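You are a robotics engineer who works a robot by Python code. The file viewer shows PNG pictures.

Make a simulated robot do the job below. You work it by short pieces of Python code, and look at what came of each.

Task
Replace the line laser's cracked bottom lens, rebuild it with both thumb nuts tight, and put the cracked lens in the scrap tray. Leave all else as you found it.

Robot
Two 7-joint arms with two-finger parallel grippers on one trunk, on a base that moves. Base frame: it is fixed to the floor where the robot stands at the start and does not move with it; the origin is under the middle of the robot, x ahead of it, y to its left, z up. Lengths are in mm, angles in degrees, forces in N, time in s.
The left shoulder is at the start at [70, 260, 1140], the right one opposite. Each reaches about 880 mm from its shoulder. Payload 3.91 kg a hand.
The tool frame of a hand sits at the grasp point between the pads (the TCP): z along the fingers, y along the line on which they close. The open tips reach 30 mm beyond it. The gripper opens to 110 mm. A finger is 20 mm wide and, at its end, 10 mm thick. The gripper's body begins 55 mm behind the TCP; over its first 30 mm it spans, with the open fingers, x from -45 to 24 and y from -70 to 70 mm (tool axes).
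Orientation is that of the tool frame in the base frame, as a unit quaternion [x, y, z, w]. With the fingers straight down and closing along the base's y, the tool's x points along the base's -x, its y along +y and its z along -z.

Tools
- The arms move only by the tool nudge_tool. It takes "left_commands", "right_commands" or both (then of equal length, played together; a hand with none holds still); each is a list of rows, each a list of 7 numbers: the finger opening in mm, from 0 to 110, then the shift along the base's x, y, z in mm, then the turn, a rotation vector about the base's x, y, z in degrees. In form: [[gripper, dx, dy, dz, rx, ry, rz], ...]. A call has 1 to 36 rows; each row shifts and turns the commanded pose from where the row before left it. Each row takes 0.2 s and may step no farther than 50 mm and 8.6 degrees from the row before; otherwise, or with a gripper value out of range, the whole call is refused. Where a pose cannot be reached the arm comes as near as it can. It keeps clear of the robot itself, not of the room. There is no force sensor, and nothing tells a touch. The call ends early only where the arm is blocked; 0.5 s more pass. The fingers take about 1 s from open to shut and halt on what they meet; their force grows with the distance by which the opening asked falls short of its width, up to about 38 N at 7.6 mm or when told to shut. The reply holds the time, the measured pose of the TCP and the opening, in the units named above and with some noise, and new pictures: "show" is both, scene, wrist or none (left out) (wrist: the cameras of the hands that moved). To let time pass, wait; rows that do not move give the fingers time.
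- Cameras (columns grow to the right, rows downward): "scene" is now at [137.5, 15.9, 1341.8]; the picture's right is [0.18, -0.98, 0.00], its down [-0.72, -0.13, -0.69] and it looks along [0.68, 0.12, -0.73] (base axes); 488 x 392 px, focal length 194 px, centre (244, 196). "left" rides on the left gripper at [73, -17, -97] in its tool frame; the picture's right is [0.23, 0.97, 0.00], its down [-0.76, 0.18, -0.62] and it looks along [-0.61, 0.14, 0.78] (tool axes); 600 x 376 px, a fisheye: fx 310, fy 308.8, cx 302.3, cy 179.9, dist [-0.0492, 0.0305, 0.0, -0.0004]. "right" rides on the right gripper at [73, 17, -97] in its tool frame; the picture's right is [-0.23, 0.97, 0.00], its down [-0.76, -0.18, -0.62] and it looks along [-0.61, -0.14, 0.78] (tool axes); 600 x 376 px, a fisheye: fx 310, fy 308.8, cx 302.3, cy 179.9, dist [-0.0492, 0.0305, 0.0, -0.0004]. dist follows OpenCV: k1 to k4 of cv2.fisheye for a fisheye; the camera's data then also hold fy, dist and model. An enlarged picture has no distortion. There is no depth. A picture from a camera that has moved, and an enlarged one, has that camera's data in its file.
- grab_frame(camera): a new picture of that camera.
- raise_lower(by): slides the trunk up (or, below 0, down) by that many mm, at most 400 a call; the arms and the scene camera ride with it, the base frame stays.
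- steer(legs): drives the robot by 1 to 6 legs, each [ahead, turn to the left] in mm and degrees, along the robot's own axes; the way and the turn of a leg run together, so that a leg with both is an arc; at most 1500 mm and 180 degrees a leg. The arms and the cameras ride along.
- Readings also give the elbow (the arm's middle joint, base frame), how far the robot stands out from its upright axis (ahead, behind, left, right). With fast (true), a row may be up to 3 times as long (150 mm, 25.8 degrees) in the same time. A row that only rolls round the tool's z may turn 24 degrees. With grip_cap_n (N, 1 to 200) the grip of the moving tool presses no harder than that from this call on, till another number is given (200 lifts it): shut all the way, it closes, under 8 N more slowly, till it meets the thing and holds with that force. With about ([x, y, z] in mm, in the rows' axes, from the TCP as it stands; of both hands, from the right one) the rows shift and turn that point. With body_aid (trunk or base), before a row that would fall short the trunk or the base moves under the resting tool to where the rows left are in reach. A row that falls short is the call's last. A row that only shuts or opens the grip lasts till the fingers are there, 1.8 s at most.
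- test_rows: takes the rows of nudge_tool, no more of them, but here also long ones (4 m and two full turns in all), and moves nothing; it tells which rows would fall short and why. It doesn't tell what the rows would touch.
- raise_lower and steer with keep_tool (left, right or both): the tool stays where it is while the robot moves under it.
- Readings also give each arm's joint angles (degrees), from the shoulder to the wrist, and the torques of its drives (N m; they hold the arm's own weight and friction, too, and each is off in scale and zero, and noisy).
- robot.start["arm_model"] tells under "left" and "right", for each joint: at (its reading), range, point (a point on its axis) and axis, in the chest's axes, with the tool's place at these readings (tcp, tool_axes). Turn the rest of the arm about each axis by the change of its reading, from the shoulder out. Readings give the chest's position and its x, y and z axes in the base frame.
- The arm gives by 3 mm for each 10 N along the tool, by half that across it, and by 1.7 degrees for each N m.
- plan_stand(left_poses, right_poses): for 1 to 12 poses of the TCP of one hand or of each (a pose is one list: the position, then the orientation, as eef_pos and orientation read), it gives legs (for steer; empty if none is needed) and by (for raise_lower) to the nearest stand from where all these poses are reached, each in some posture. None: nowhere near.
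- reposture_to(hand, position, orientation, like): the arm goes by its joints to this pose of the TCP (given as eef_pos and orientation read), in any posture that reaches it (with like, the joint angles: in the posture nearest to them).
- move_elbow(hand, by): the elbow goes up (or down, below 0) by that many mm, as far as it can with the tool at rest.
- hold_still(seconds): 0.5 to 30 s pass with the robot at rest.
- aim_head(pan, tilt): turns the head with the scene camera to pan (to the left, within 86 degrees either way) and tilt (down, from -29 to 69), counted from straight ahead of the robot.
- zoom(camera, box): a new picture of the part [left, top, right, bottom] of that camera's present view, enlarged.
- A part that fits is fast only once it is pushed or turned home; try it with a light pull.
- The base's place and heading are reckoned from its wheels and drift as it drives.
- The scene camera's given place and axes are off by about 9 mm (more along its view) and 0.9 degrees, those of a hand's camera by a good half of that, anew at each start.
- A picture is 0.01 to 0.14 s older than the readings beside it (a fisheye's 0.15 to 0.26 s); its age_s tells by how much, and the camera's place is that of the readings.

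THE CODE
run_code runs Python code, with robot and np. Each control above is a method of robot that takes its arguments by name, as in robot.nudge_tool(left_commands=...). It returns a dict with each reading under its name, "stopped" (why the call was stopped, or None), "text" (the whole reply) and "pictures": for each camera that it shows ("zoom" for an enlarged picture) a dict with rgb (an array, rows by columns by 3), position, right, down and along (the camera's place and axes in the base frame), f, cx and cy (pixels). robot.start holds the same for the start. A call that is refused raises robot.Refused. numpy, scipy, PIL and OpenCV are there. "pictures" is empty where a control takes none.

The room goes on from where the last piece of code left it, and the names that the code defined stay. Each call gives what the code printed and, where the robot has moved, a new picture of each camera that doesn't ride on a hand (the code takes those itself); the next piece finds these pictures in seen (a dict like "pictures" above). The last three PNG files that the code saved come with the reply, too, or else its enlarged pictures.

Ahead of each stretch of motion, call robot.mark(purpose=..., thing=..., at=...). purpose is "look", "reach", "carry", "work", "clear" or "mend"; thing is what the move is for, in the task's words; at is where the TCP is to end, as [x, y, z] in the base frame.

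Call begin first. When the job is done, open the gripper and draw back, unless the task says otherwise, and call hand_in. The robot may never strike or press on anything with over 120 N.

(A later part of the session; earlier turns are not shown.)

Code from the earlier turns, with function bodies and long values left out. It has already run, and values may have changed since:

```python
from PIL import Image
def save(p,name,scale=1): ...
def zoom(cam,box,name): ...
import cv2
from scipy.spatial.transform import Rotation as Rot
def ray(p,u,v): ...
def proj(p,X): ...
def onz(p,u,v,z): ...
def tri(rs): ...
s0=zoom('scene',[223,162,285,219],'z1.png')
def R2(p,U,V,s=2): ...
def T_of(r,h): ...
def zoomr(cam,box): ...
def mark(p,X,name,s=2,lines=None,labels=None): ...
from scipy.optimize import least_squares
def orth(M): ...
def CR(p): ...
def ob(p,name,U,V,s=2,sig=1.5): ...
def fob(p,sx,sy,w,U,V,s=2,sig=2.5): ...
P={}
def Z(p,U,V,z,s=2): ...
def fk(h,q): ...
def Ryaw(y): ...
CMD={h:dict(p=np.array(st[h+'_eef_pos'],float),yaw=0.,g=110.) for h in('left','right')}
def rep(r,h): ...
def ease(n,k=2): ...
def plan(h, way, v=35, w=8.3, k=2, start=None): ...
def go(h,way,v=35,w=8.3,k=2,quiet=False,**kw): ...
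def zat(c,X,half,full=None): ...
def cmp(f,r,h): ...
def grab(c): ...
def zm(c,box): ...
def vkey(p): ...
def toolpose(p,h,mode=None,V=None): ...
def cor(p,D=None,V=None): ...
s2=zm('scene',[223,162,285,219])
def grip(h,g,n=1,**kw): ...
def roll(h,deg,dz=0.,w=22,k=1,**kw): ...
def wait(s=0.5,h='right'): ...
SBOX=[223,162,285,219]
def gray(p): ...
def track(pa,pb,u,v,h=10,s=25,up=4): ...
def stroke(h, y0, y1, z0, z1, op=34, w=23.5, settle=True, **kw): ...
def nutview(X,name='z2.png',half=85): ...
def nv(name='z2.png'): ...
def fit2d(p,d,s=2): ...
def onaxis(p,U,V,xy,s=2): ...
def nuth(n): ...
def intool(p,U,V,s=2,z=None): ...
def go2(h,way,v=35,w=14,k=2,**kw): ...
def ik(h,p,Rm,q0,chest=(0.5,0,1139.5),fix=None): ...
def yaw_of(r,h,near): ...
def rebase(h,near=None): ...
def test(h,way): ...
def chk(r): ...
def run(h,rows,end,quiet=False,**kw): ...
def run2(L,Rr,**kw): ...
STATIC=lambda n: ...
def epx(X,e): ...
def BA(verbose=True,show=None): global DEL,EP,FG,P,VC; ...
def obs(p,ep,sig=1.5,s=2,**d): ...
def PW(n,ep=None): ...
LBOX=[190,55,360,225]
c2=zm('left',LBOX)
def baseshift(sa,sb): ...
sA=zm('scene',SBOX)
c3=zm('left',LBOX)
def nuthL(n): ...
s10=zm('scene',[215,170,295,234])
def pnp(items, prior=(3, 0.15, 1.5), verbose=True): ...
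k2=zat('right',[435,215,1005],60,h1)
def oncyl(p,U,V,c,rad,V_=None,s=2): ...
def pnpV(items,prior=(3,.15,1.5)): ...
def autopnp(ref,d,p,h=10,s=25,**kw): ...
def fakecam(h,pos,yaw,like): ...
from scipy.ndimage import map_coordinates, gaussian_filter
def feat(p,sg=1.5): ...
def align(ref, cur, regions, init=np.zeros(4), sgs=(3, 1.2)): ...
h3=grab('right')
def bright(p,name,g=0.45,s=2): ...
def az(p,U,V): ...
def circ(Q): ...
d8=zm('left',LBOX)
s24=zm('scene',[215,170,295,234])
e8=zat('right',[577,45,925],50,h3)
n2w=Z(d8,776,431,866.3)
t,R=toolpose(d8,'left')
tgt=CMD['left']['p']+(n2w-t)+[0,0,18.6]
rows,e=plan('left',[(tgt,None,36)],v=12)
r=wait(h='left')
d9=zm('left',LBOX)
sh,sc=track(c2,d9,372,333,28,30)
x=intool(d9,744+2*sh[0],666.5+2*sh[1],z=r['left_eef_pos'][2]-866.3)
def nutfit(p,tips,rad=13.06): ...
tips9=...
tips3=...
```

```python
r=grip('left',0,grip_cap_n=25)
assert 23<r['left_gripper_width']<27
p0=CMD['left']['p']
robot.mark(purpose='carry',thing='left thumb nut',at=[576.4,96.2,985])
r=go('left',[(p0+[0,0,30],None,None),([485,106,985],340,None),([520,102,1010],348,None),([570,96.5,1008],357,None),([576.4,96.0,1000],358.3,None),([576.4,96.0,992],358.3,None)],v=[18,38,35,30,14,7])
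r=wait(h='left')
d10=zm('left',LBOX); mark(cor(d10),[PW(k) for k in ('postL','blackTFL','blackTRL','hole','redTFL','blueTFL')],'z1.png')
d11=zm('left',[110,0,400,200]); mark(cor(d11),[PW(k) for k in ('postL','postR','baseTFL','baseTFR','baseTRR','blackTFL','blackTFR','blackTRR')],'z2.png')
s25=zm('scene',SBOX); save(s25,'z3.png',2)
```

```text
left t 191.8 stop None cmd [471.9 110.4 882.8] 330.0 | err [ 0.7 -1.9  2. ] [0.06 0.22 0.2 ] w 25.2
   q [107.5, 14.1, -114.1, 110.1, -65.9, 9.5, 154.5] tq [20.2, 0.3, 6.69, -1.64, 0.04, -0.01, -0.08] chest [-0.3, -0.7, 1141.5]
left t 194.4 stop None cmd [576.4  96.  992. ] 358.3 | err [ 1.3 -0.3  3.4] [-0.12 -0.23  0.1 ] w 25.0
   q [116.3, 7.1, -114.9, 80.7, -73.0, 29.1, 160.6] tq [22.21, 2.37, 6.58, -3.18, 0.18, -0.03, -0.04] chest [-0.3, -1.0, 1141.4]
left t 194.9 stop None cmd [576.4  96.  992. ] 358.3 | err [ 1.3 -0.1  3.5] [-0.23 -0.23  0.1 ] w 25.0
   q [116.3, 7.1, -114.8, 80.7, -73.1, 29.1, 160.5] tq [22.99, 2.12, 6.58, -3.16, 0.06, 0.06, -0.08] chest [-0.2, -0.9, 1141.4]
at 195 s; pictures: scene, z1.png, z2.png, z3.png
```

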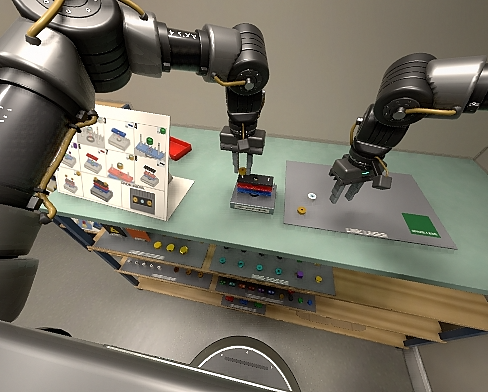

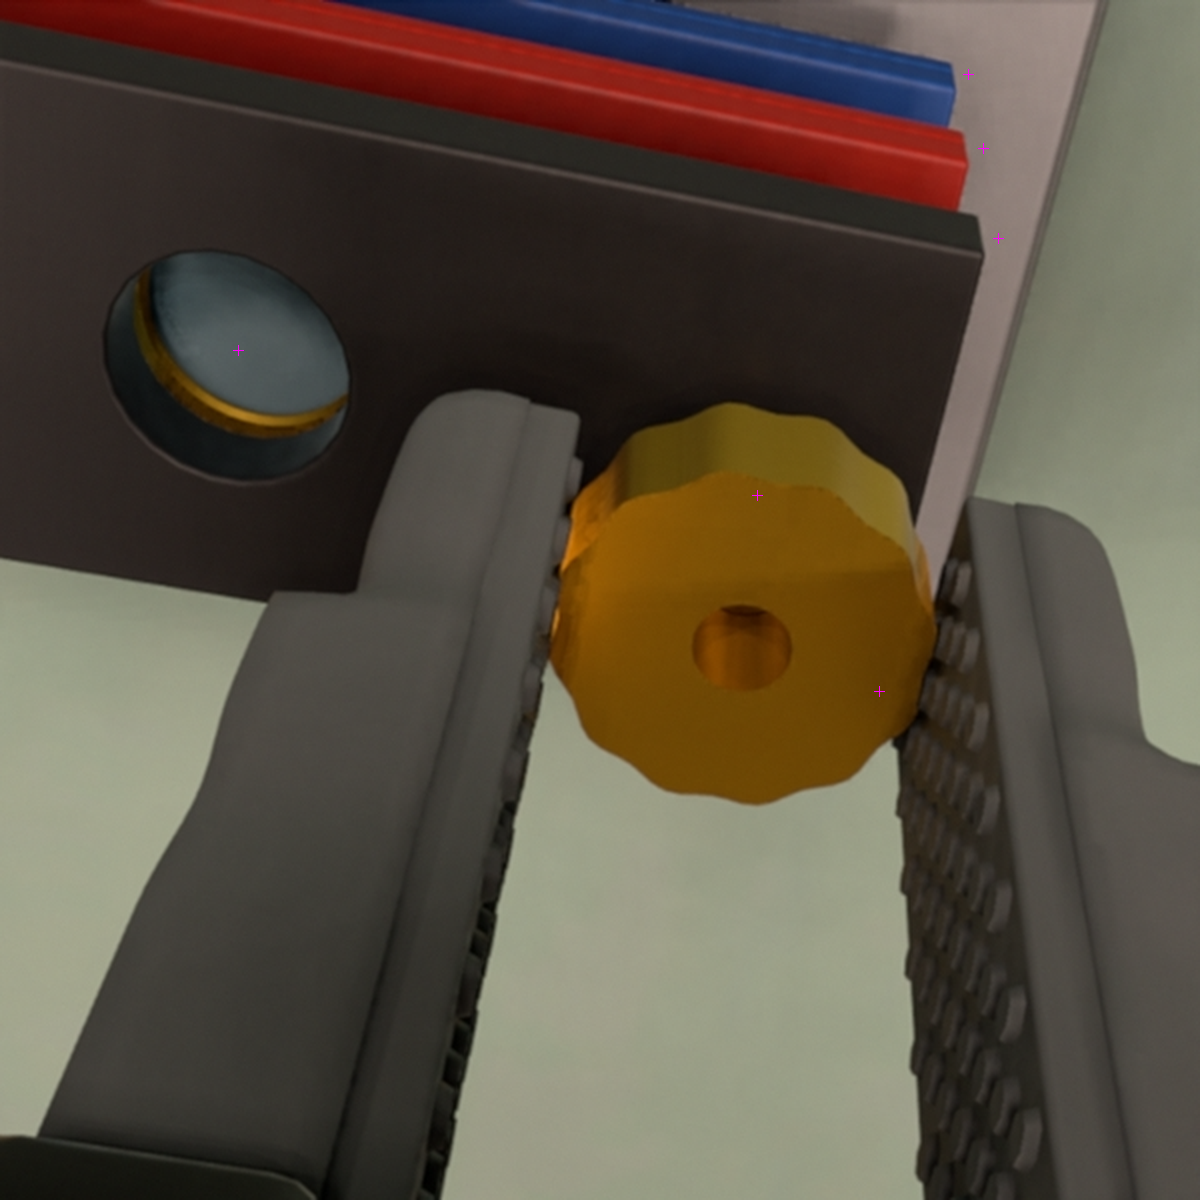

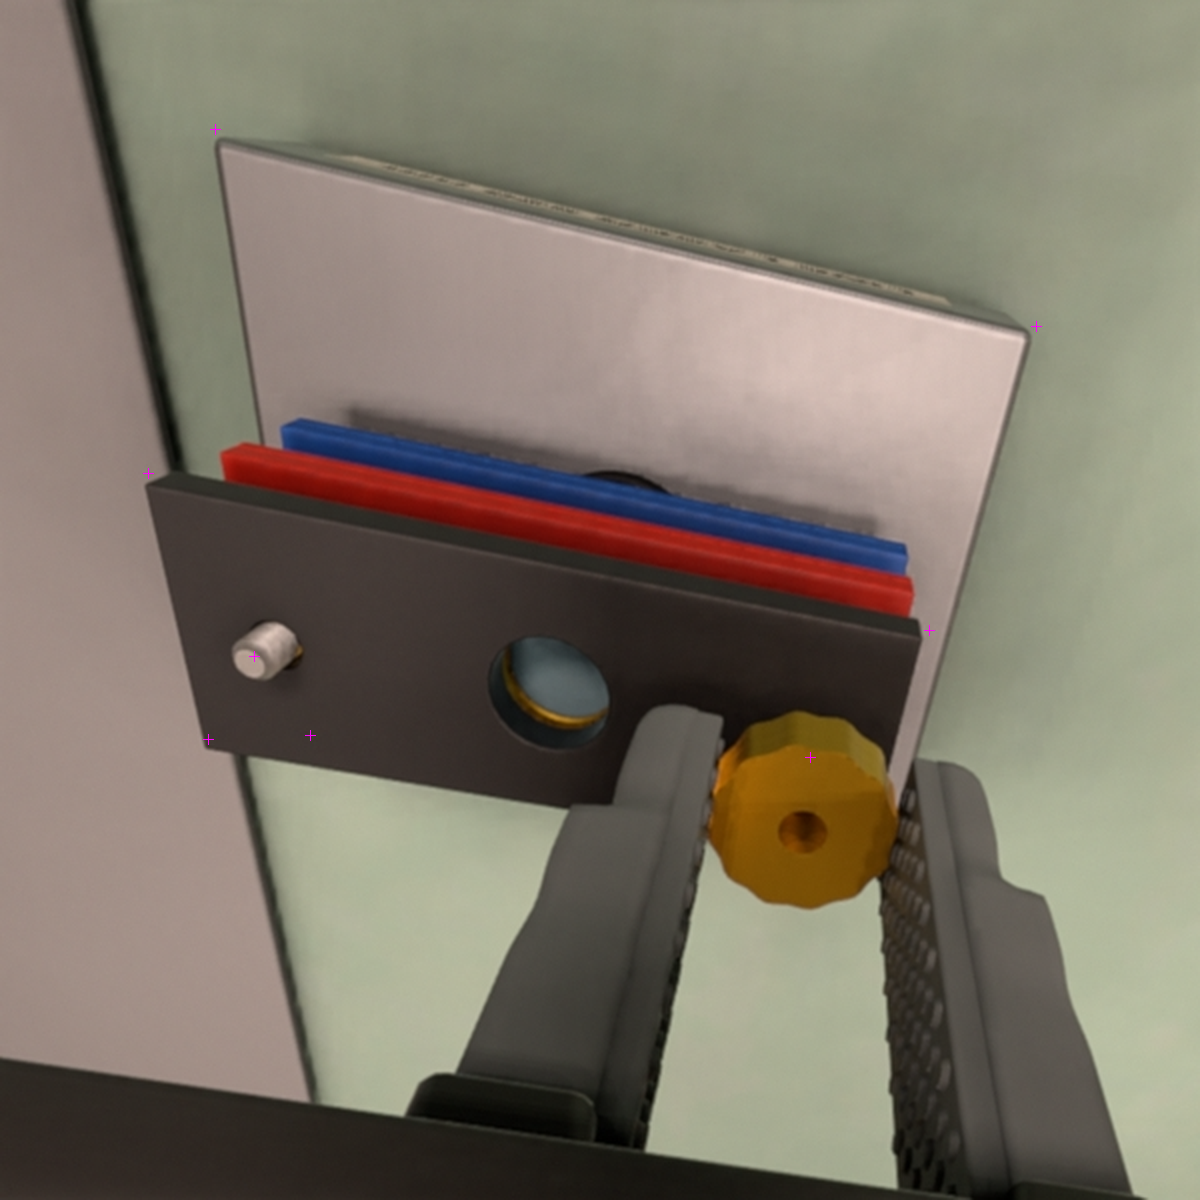

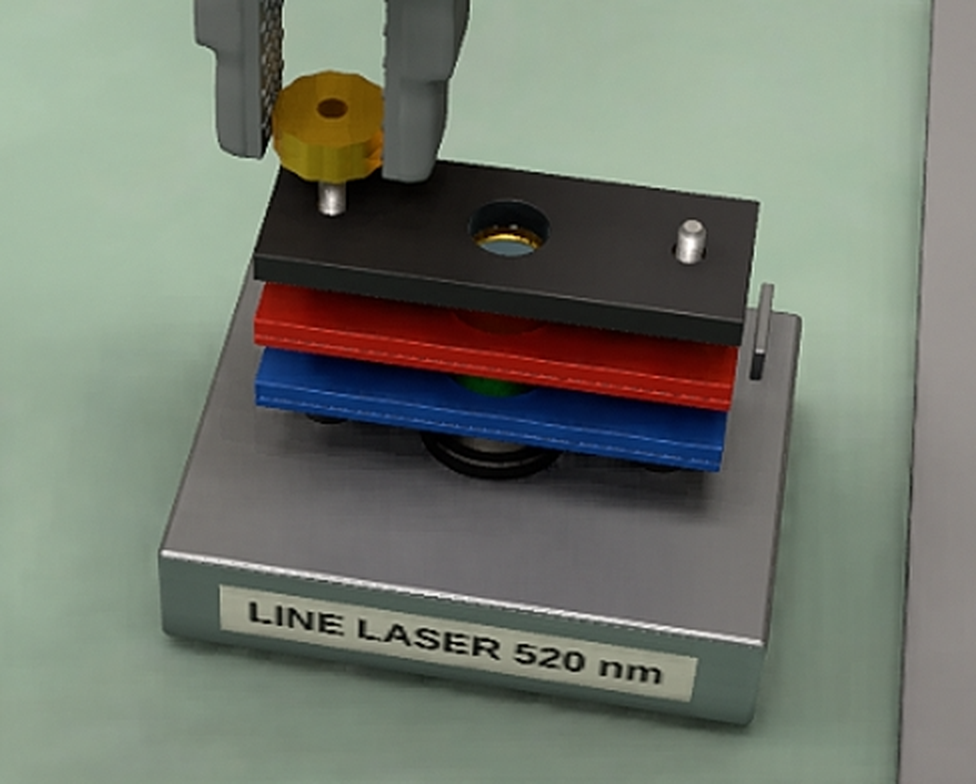

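```python
for n in ('hole','blackTFL','blackTFR','blackTRL','blackTRR'): P['n'+n]=P[n]+[0.42,0.03,0]
t,R=pnpV([(d10,dict(nhole=(227,366),nblackTFL=(983,256)),1.5),(d11,dict(postR=(248,664),baseTFR=(215,138),baseTFL=(1032,333),nblackTFR=(146,485),nblackTRR=(206,748),nblackTFL=(922,638)),1.5)])
tips10=[(551,656),(561,568),(628,498),(733,471),(835,489),(910,551),(936,636),(916,721),(852,783),(758,805),(664,791),(589,737)]
xn,ph=nutfit(d10,tips10); xn2=intool(d10,742,647.5,z=xn[2]); print('nut in hand',xn,xn2,intool(d10,742,647.5))
print('post in tool',R.T@(PW('postL')-t))
e9=zat('right',[577,96,962],22,h3); bright(e9,'z1.png',.7)
```

```text
corr [-0.91  1.   -0.21 -0.21  0.07 -0.1 ] res [ 0.5  0.9  0.2 -0.2  1.3 -1.  -1.   0.  -0.8 -0.4 -0.3 -0.2 -0.3 -0.5
 -0.3  0.6] tcp [576.74  96.88 995.23] yaw [-1.87 -0.11 -0.37]
nut in hand [-0.37  0.07 21.59] [-0.34 -0.04 21.59] [-0.01 -0.09 21.05]
post in tool [-0.17 -0.54 41.12]
at 195 s; pictures: z1.png
```

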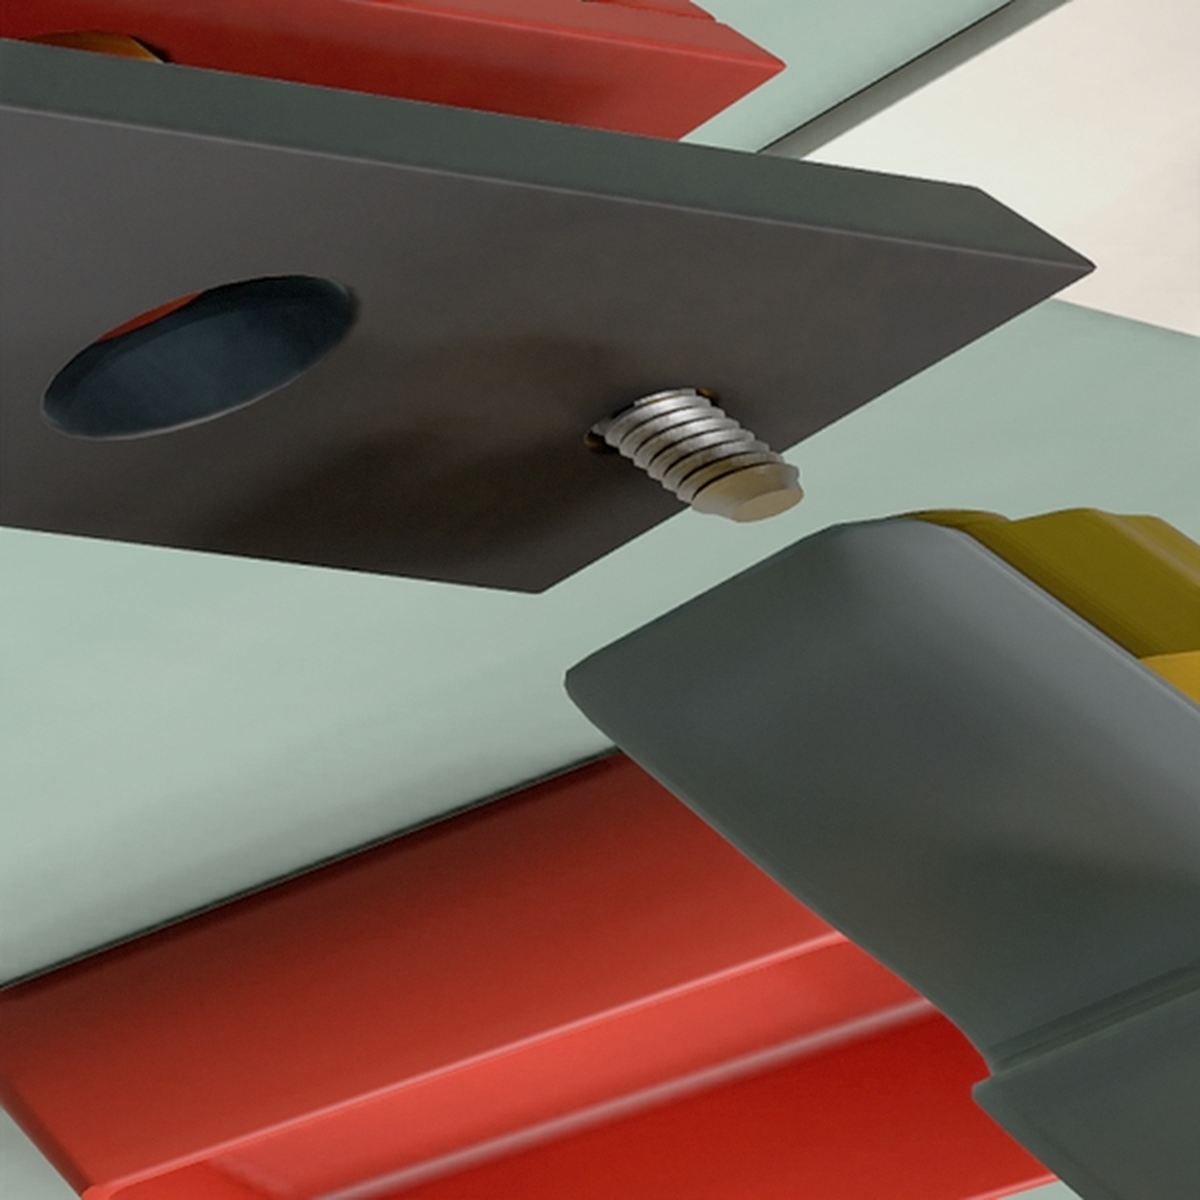

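```python
r=go('left',[([576.4,95.5,989.5],None,None),([576.4,95.5,981.0],None,None)],v=[1.5,2.5],k=1)
r=wait(h='left')
def nuthL2(n,ref=None):
    c,s1_=track(d10,n,491,128,14,50);h,s2_=track(d10,n,113,183,60,50);u,s3_=track(d10,n,371,324,30,25)
    d=dict(nhole=np.array([227,366])+2*h,nblackTFL=np.array([983,256])+2*c)
    f,th,res=fit2d(n,d); z,e=onaxis(n,*(np.array([742,647.5])+2*u),f(P['postL']))
    print('  scores',s1_,s2_,s3_,'base yaw',round(th,2),'post',f(P['postL'])[:2],'res',res[0],'nut top',round(z,2),'off',round(e,2),'nut shift',u); return z
nuthL2(d10)
d12=zm('left',LBOX); z=nuthL2(d12); save(d12,'z1.png',2); s26=zm('scene',SBOX); save(s26,'z3.png',2)
```

```text
left t 196.4 stop None cmd [576.4  95.5 981. ] 358.3 | err [-0.4  1.3  5.6] [-0.12 -0.23  0.1 ] w 25.0
   q [115.2, 7.1, -114.8, 80.9, -72.7, 28.0, 160.9] tq [18.23, -0.31, 5.59, -2.26, 0.81, 0.16, -0.09] chest [0.2, 0.1, 1140.6]
left t 196.9 stop None cmd [576.4  95.5 981. ] 358.3 | err [-0.4  1.3  5.6] [-0.12 -0.23  0.1 ] w 25.0
   q [115.2, 7.1, -114.8, 80.8, -72.7, 28.0, 160.9] tq [19.02, 0.01, 5.58, -2.39, 0.77, 0.24, -0.06] chest [0.1, 0.3, 1140.5]
  scores 1.0 1.0 1.0 base yaw 0.26 post [576.95  96.02] res [ 0. -0.] nut top 974.03 off 0.66 nut shift [0. 0.]
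  scores 1.0 0.96 0.88 base yaw 0.15 post [577.08  95.92] res [ 0.01 -0.03] nut top 964.89 off 0.25 nut shift [-0.5  1. ]
at 197 s; pictures: scene, z1.png, z3.png
```

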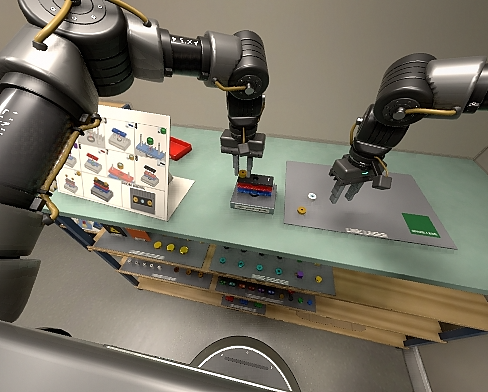

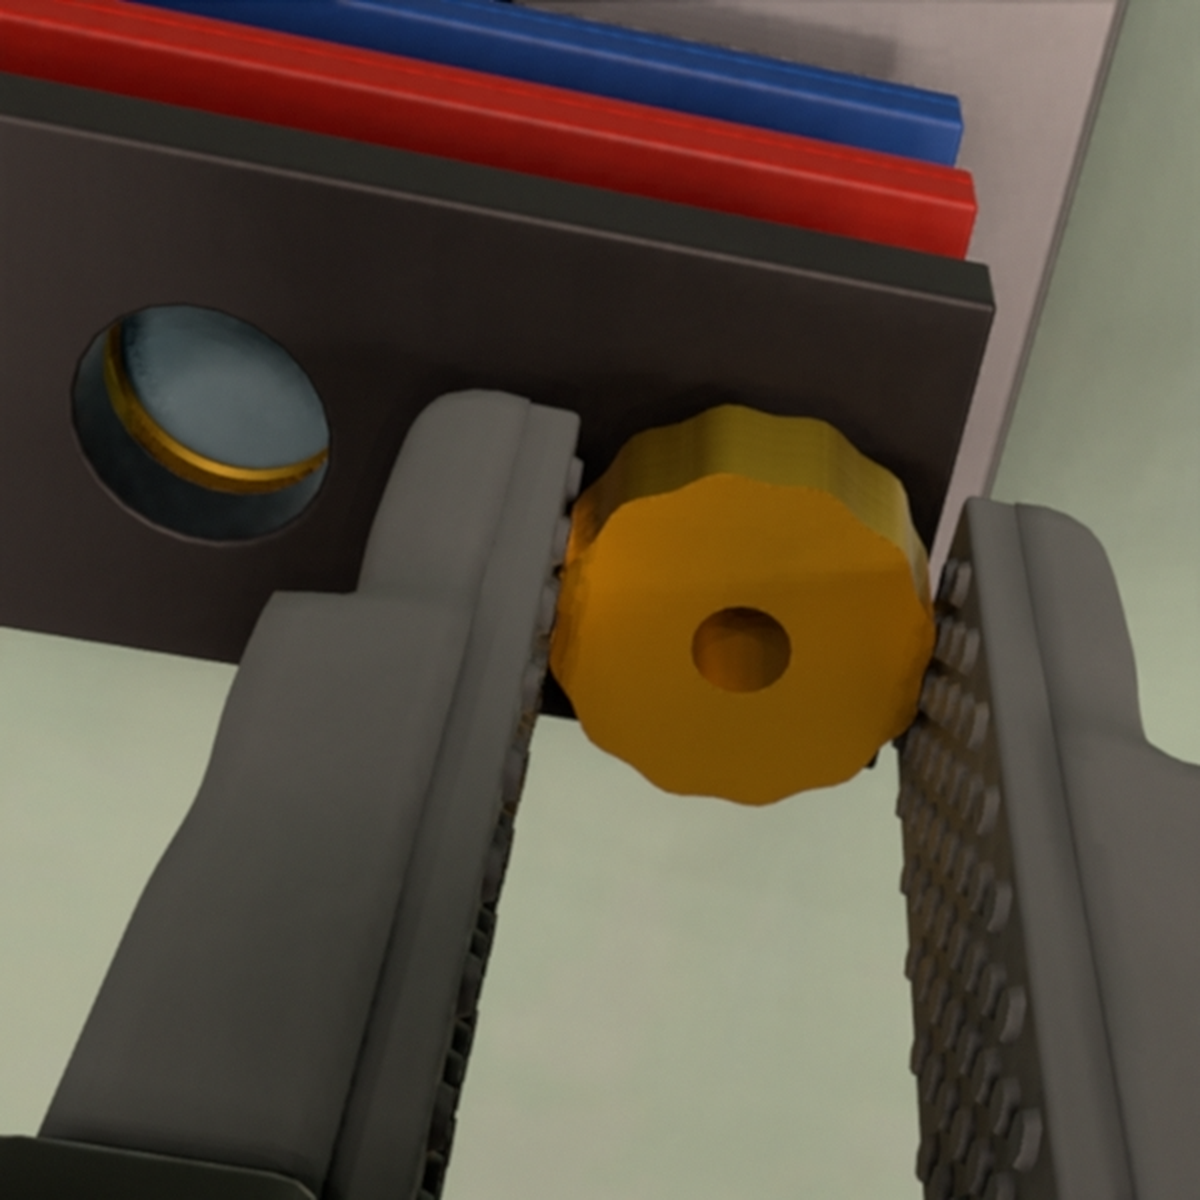

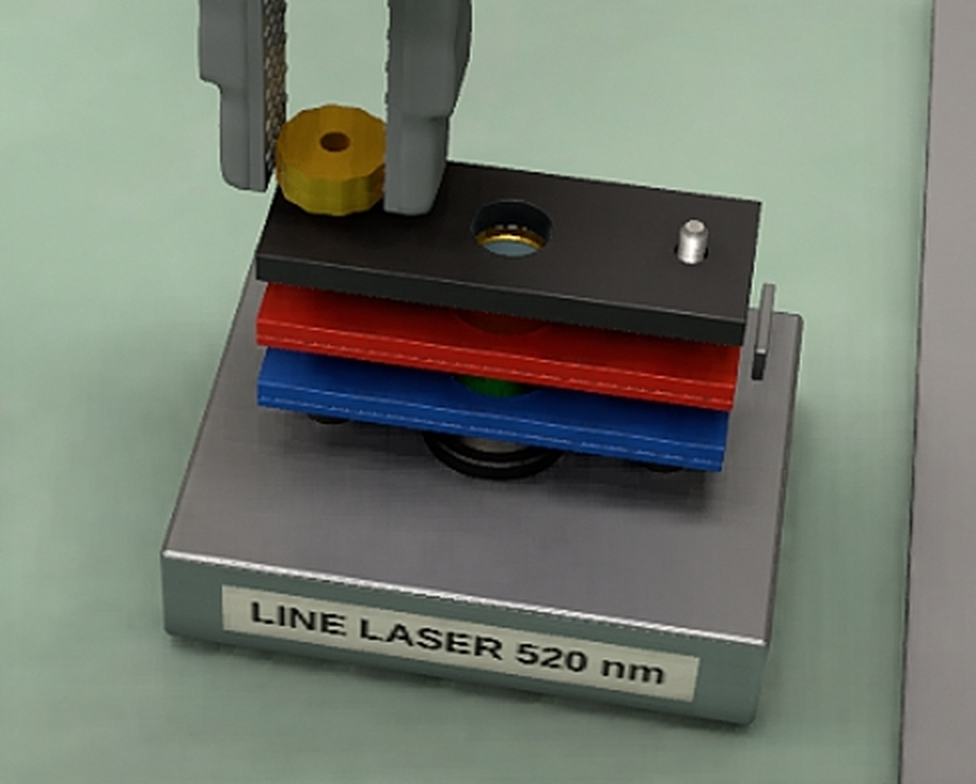

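```python
def nuthL3(n):
    c,s1_=track(c2,n,544,243,12,40);h,s2_=track(c2,n,130,88,62,25);u,s3_=track(c2,n,372,333,30,25)
    d=dict(nhole=np.array([259,176])+2*h,nblackTFL=np.array([1088,487])+2*c)
    f,th,res=fit2d(n,d); z,e=onaxis(n,*(np.array([744,666.5])+2*u),f(P['postL']))
    print('  scores',s1_,s2_,s3_,'base yaw',round(th,2),'post',f(P['postL'])[:2],'res',res[0],'nut top',round(z,2),'off',round(e,2),'nut shift',u); return z
robot.mark(purpose='work',thing='left thumb nut',at=[576.4,96.0,978])
rows,e=plan('left',[([576.5,95.9,981.8],None,None)],v=3)
a,e=plan('left',[([576.5,95.9,981.0],28.3,None)],w=18,k=2,start=e)
r=run('left',rows+a,e)
r=wait(h='left'); d13=zm('left',LBOX); z=nuthL3(d13); save(d13,'z1.png',2); s27=zm('scene',SBOX); save(s27,'z3.png',2); print(baseshift(s26,s27))
```

```text
left t 201.7 stop None cmd [576.5  95.9 981. ] 28.3 | err [0.3 0.2 2.4] [-0.06 -0.25  0.05] w 25.0
   q [124.4, 2.6, -133.5, 85.9, -50.3, 36.8, -158.6] tq [20.41, 1.45, 4.44, -3.31, 0.37, 0.39, -0.09] chest [1.3, 0.2, 1138.7]
left t 202.2 stop None cmd [576.5  95.9 981. ] 28.3 | err [0.3 0.1 2.4] [-0.19 -0.17 -0.42] w 25.0
   q [124.4, 2.6, -133.6, 85.9, -50.2, 36.9, -159.0] tq [20.36, 1.76, 4.69, -3.6, 0.28, 0.23, -0.07] chest [1.4, 0.2, 1138.7]
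  scores 0.99 0.95 0.91 base yaw 0.26 post [576.69  96.16] res [ 0.04 -0.11] nut top 964.05 off 0.04 nut shift [-1.5  -8.75]
[([-0.5, -0.5], 0.96), ([-1.0, -0.5], 0.98), ([-0.75, -0.5], 0.94)]
at 202 s; pictures: scene, z1.png, z3.png
```

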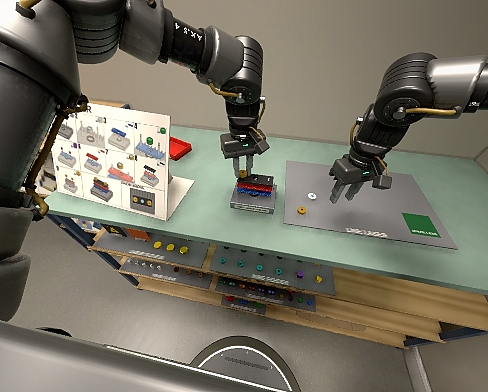

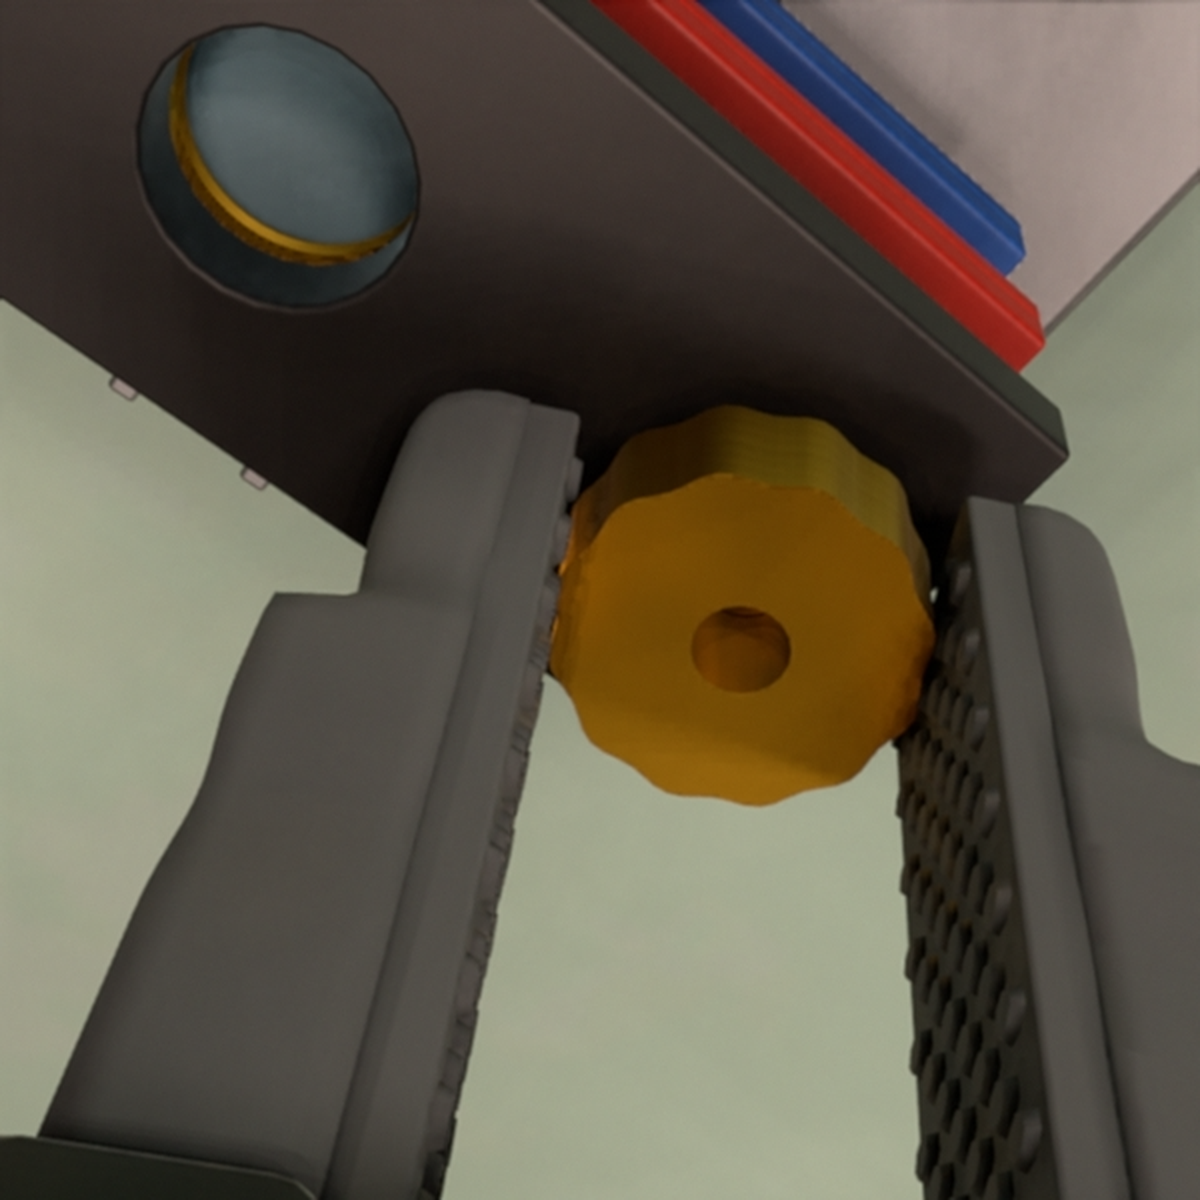

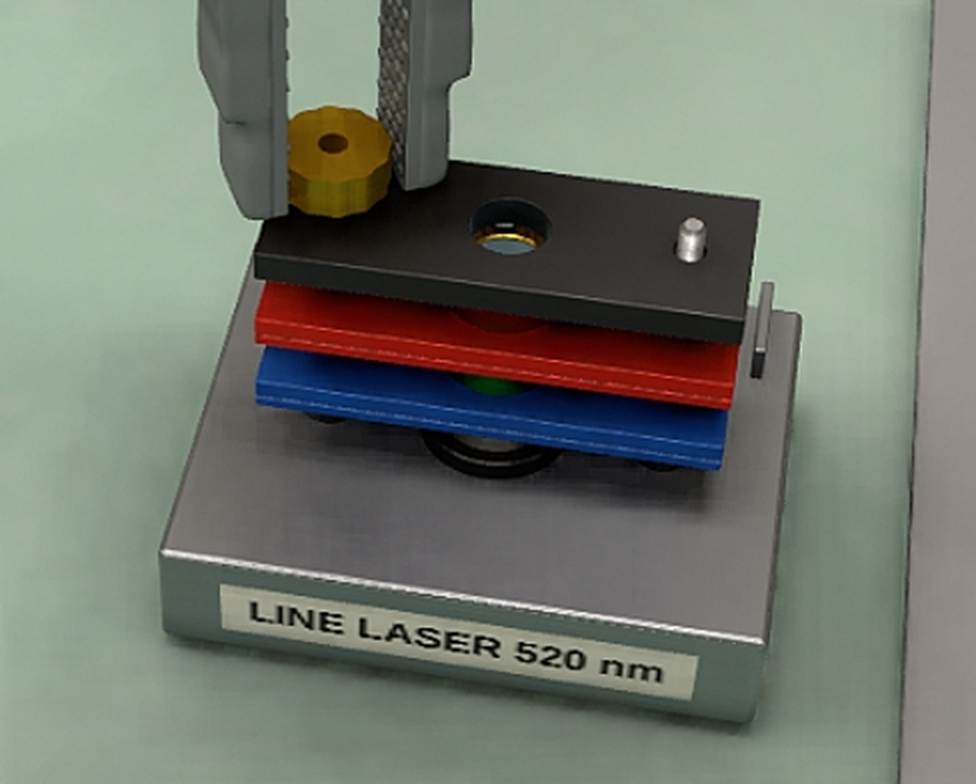

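```python
turnL=330
for k in range(3):
    z0=z+17.3
    r=stroke('left',358.3,28.3,z0,z0-1.5,settle=False); turnL+=330
    r=wait(h='left'); d13=zm('left',LBOX); zn=nuthL3(d13); print('turned',turnL,'sank',round(z-zn,2)); dz=z-zn; z=zn
    if dz<0.6 or dz>1.3 or z<961.25: break
save(d13,'z1.png',2); s27=zm('scene',SBOX); save(s27,'z3.png',2); print(baseshift(s26,s27))
```

```text
left t 210.6 stop None cmd [576.5  95.9 979.9] 28.3 | err [ 0.6 -0.2  3.1] [ 0.06  0.25 -0.06] w 25.0
   q [124.6, 2.0, -135.0, 85.7, -48.7, 37.6, -157.9] tq [22.02, 2.22, 4.45, -4.7, 0.29, -0.01, -0.1] chest [-0.0, -0.4, 1139.7]
left t 211.1 stop None cmd [576.5  95.9 979.9] 28.3 | err [ 0.6 -0.2  3.1] [0.06 0.25 0.05] w 25.0
   q [124.6, 2.0, -135.0, 85.7, -48.7, 37.6, -157.9] tq [21.46, 3.02, 4.95, -5.06, 0.24, -0.12, -0.01] chest [-0.0, -0.3, 1139.8]
  scores 0.99 0.97 0.93 base yaw 0.3 post [576.74  95.67] res [-0.02  0.06] nut top 963.26 off 0.01 nut shift [-1.25 -4.5 ]
turned 660 sank 0.79
left t 219.6 stop None cmd [576.5  95.9 979.1] 28.3 | err [0.2 0.3 1.9] [-0.22 -0.06 -0.28] w 25.0
   q [123.8, 2.9, -132.9, 86.0, -50.9, 36.2, -159.0] tq [21.06, 1.82, 4.49, -3.06, -0.03, 0.66, -0.1] chest [0.1, 0.2, 1140.1]
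left t 220.1 stop None cmd [576.5  95.9 979.1] 28.3 | err [0.1 0.3 1.9] [-0.22 -0.06 -0.28] w 25.0
   q [123.9, 2.9, -133.0, 86.0, -50.9, 36.2, -159.1] tq [20.79, 2.13, 4.65, -3.18, -0.17, 0.8, -0.12] chest [0.1, 0.2, 1140.1]
  scores 0.99 0.97 0.95 base yaw 0.21 post [576.24  95.41] res [ 0.02 -0.04] nut top 962.29 off 0.01 nut shift [-2.   -2.75]
turned 990 sank 0.97
left t 228.5 stop None cmd [576.5  95.9 978.1] 28.3 | err [0.7 0.5 3.2] [-0.06 -0.25  0.05] w 25.0
   q [124.5, 2.1, -134.7, 86.3, -48.6, 36.7, -157.7] tq [20.33, 1.44, 4.67, -2.98, 0.27, 0.52, -0.1] chest [-0.3, 0.4, 1140.6]
left t 229.1 stop None cmd [576.5  95.9 978.1] 28.3 | err [0.7 0.5 3.2] [-0.06 -0.25  0.05] w 25.0
   q [124.5, 2.1, -134.7, 86.3, -48.6, 36.7, -157.7] tq [20.02, 1.64, 4.67, -3.33, 0.13, 0.59, -0.05] chest [-0.3, 0.5, 1140.6]
  scores 0.99 0.97 0.97 base yaw 0.11 post [576.93  96.12] res [-0.02  0.07] nut top 961.59 off 0.06 nut shift [-2. -2.]
turned 1320 sank 0.7
[([-0.25, 0.75], 0.97), ([-0.75, 0.75], 0.99), ([-0.5, 0.75], 0.95)]
at 229 s; pictures: scene, z1.png, z3.png
```

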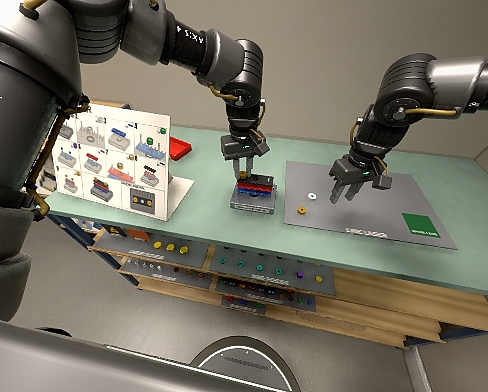

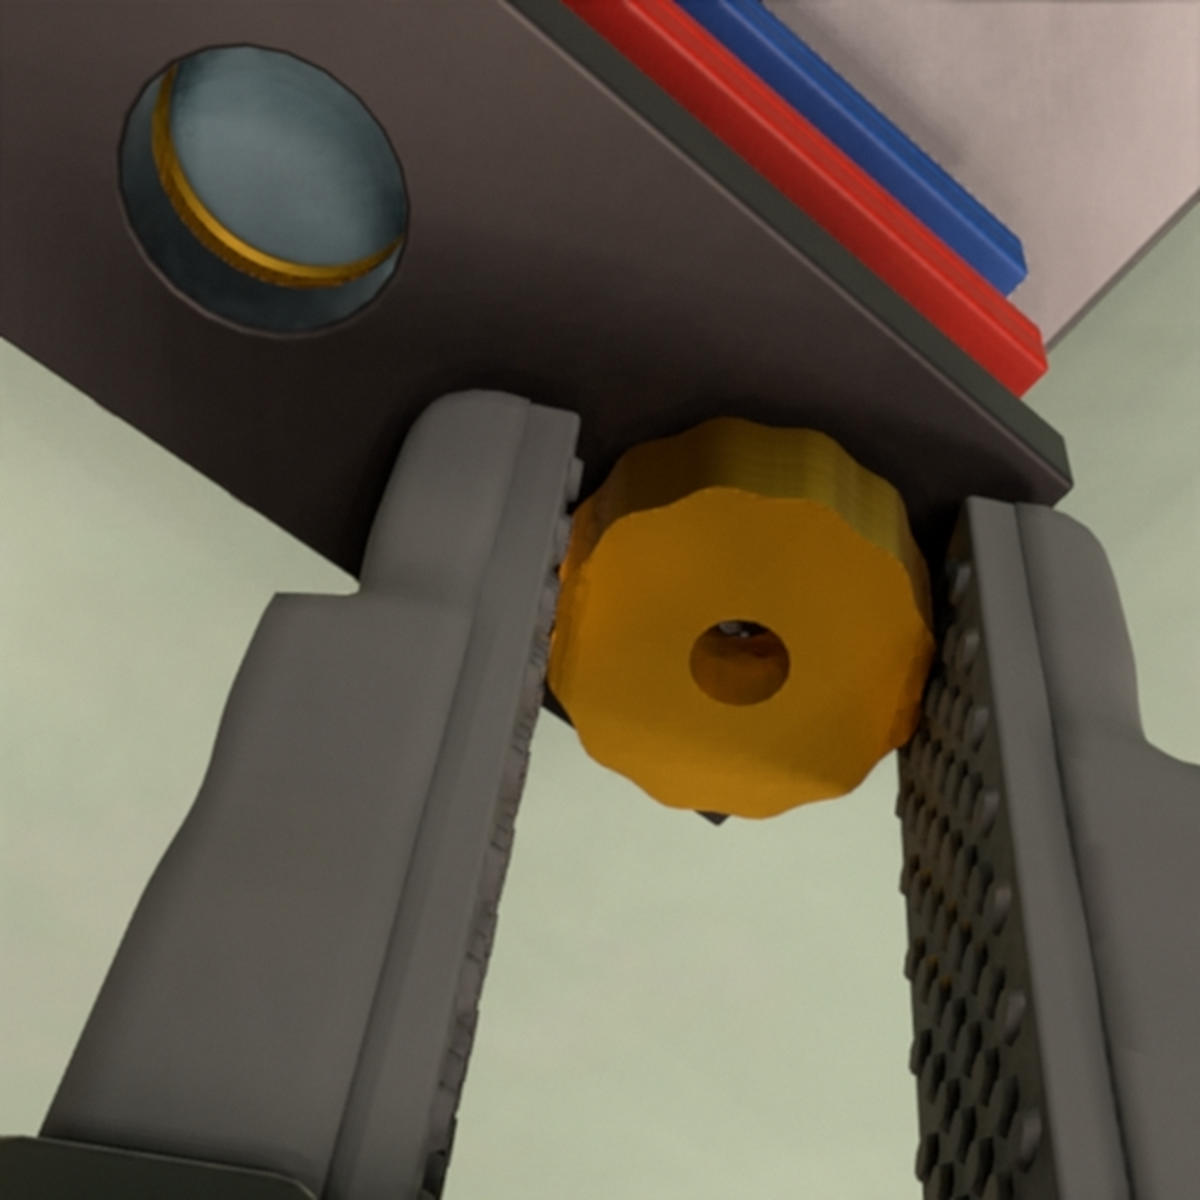

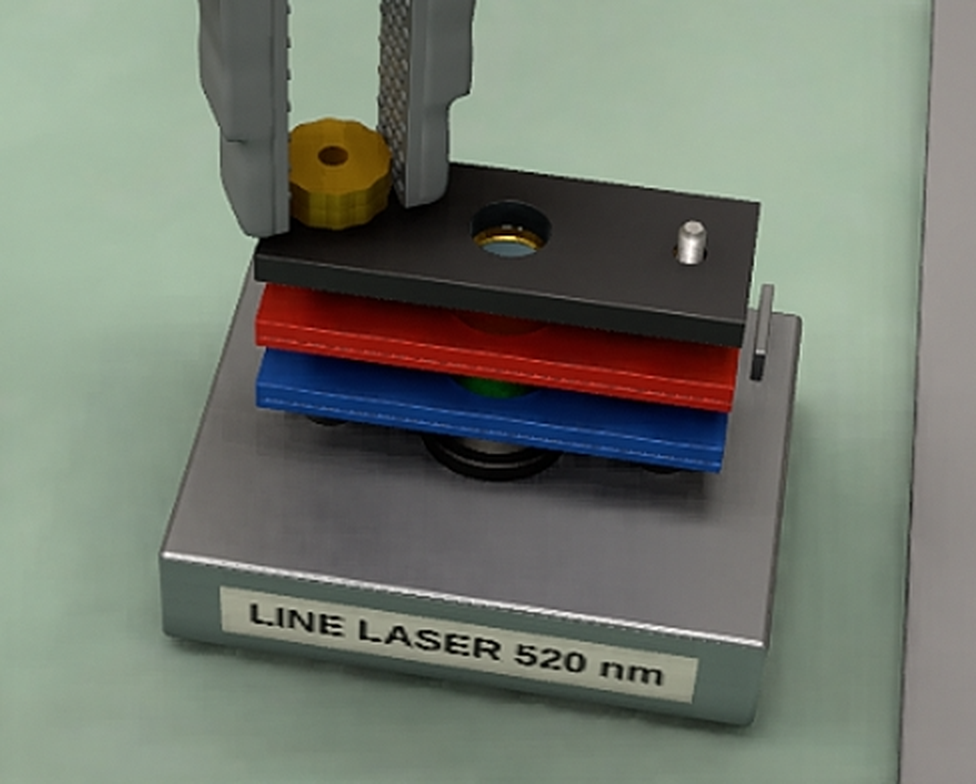

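```python
def crop(p,U,V,h=32,k=9,g=.55):
    u,v=int(round(U/2)),int(round(V/2)); a=p['rgb'][v-h:v+h,u-h:u+h]; a=(255*(a/255.)**g).astype(np.uint8)
    return cv2.resize(a,None,fx=k,fy=k,interpolation=cv2.INTER_CUBIC)
Image.fromarray(np.hstack([crop(c2,744,666),crop(d13,740,662)])).save('z1.png')
def rel(s):
    n=track(s0,s,165,77,6,12)[0]; b=(track(s0,s,81,275,8,12)[0]); pl=track(s0,s,127,133,7,10)[0]
    return 'nut',n,'base',b,'plate',pl
for s in (sA,s2,s27,s26): print(rel(s))
print('c2 by new measure',nuthL3(c2))
```

```text
('nut', array([ 1., -1.]), 'base', array([ 1.25, -0.5 ]), 'plate', array([ 1.  , -0.75]))
('nut', array([0.5 , 0.25]), 'base', array([0.5 , 0.25]), 'plate', array([0.25, 0.  ]))
('nut', array([0.75, 0.25]), 'base', array([1.25, 1.5 ]), 'plate', array([0.75, 0.5 ]))
('nut', array([ 1.75, -6.75]), 'base', array([2.25, 1.  ]), 'plate', array([1.5, 0. ]))
  scores 1.0 1.0 1.0 base yaw 0.17 post [576.38  95.54] res [ 0.01 -0.02] nut top 961.31 off 0.15 nut shift [0. 0.]
c2 by new measure 961.3145361992324
at 229 s; pictures: z1.png
```

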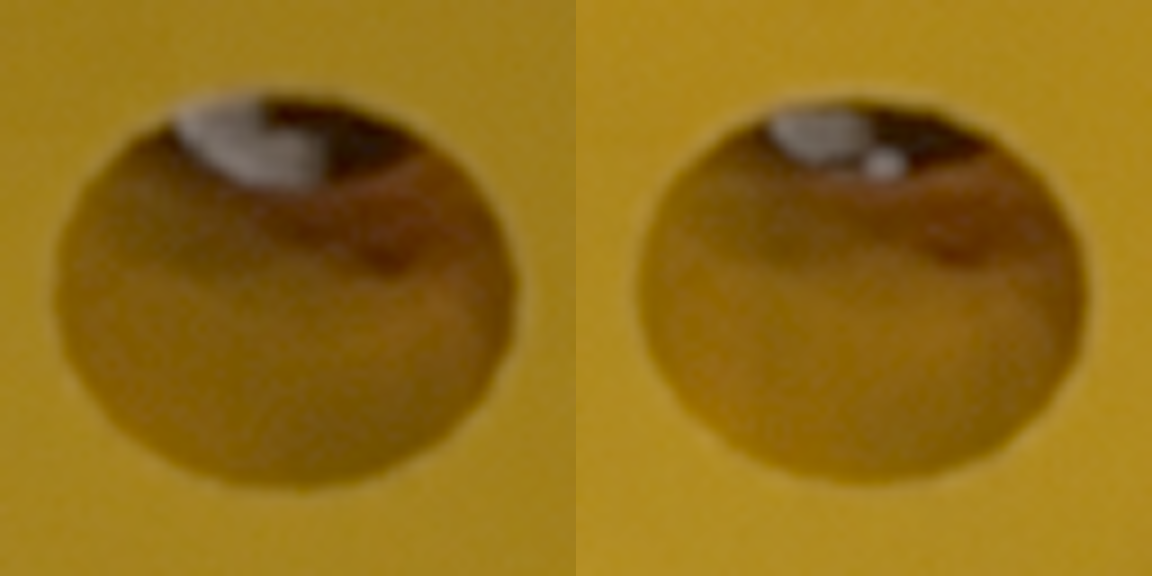

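```python
def baserot(sa,sb):
    a=track(sa,sb,381,323,8,25); b=track(sa,sb,81,275,8,25)
    A0=Z(sa,762,646,882.5);B0=Z(sa,162,550,882.5);A1=Z(sb,762+2*a[0][0],646+2*a[0][1],882.5);B1=Z(sb,162+2*b[0][0],550+2*b[0][1],882.5)
    ang=lambda d:np.degrees(np.arctan2(d[1],d[0]))
    return round(ang(B1-A1)-ang(B0-A0),2),min(a[1],b[1])
def nutang(p,U,V,ref=None):
    # lobe phase of the held nut from its outline on the camera side
    h=p['cam']; c=intool(p,U,V); t,R=toolpose(p,h); q=cor(p)
    a=p['rgb'].astype(float); m=gaussian_filter(((a[...,0]-a[...,2])/(a.sum(2)+20)),0.8)
    th=np.radians(np.arange(135,226,1.)); rr=np.arange(11.3,14.3,.05); rad=[]
    for x in th:
        Y=t+(np.stack([c[0]+rr*np.cos(x),c[1]+rr*np.sin(x),np.full(len(rr),c[2])],1))@R.T
        v=map_coordinates(m,proj(q,Y)[:,::-1].T,order=1); rad.append(rr[np.argmin(np.gradient(v))])
    rad=np.array(rad); A=np.stack([np.ones_like(th),np.cos(th),np.sin(th),np.cos(12*th),np.sin(12*th)],1); k=np.linalg.lstsq(A,rad,rcond=None)[0]
    return round(np.degrees(np.arctan2(k[4],k[3]))/12%30,1),round(np.hypot(k[3],k[4]),2)
print(nutang(d13,740,662.5),nutang(c3,740,673.5))
sT=zm('scene',SBOX)
z0=978.4
r=stroke('left',328.3,258.3,z0,z0-.4,w=14,settle=False); turnL+=70
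def step(h,deg,box,U,V,w=5):
    r=roll(h,deg,w=w,quiet=True); p=zm(h,box); s=zm('scene',SBOX)
    ye=(Rot.from_quat(r[h+'_orientation'])*Ryaw(CMD[h]['yaw']).inv()).as_rotvec(degrees=True)[2]
    br=baserot(sT,s); na=nutang(p,U,V)
    print('yaw',round(CMD[h]['yaw'],1),'lag',round(ye,2),'tq7',r[h+'_joint torques'][6],'w',r[h+'_gripper_width'],'base',br,'nut phase',na)
    return r,p,s,br[0],na[0],ye
for i in range(8):
    r,p,s,br,na,ye=step('left',-15,LBOX,740,665); turnL+=15
    if i==0: na0=na
    if abs(br)>1.0 or abs(r['left_joint torques'][6])>.35 or abs((na-na0+15)%30-15)>3 or r['left_gripper_width']>25.5: break
print(turnL); save(p,'z1.png',2); save(s,'z3.png',2)
```

```text
(np.float64(12.0), np.float64(0.21)) (np.float64(13.8), np.float64(0.3))
left t 237.1 stop None cmd [576.5  95.9 978. ] 258.3 | err [1.7 2.5 2.7] [ 0.06 -0.25 -0.07] w 25.0
   q [120.9, 4.6, -127.0, 84.4, -58.6, 33.7, 67.4] tq [21.78, -0.08, 6.37, -3.51, 0.74, 0.68, -0.15] chest [1.6, 0.3, 1139.7]
yaw 243.3 lag 0.2 tq7 -0.15 w 25.0 base (np.float64(0.07), 0.98) nut phase (np.float64(12.1), np.float64(0.29))
yaw 228.3 lag 0.22 tq7 -0.14 w 25.0 base (np.float64(0.03), 0.98) nut phase (np.float64(11.9), np.float64(0.29))
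yaw 213.3 lag 0.31 tq7 -0.14 w 25.0 base (np.float64(0.02), 0.97) nut phase (np.float64(10.7), np.float64(0.32))
yaw 198.3 lag 0.34 tq7 -0.13 w 24.6 base (np.float64(-0.0), 0.99) nut phase (np.float64(16.1), np.float64(0.02))
1450
at 242 s; pictures: scene, z1.png, z3.png
```

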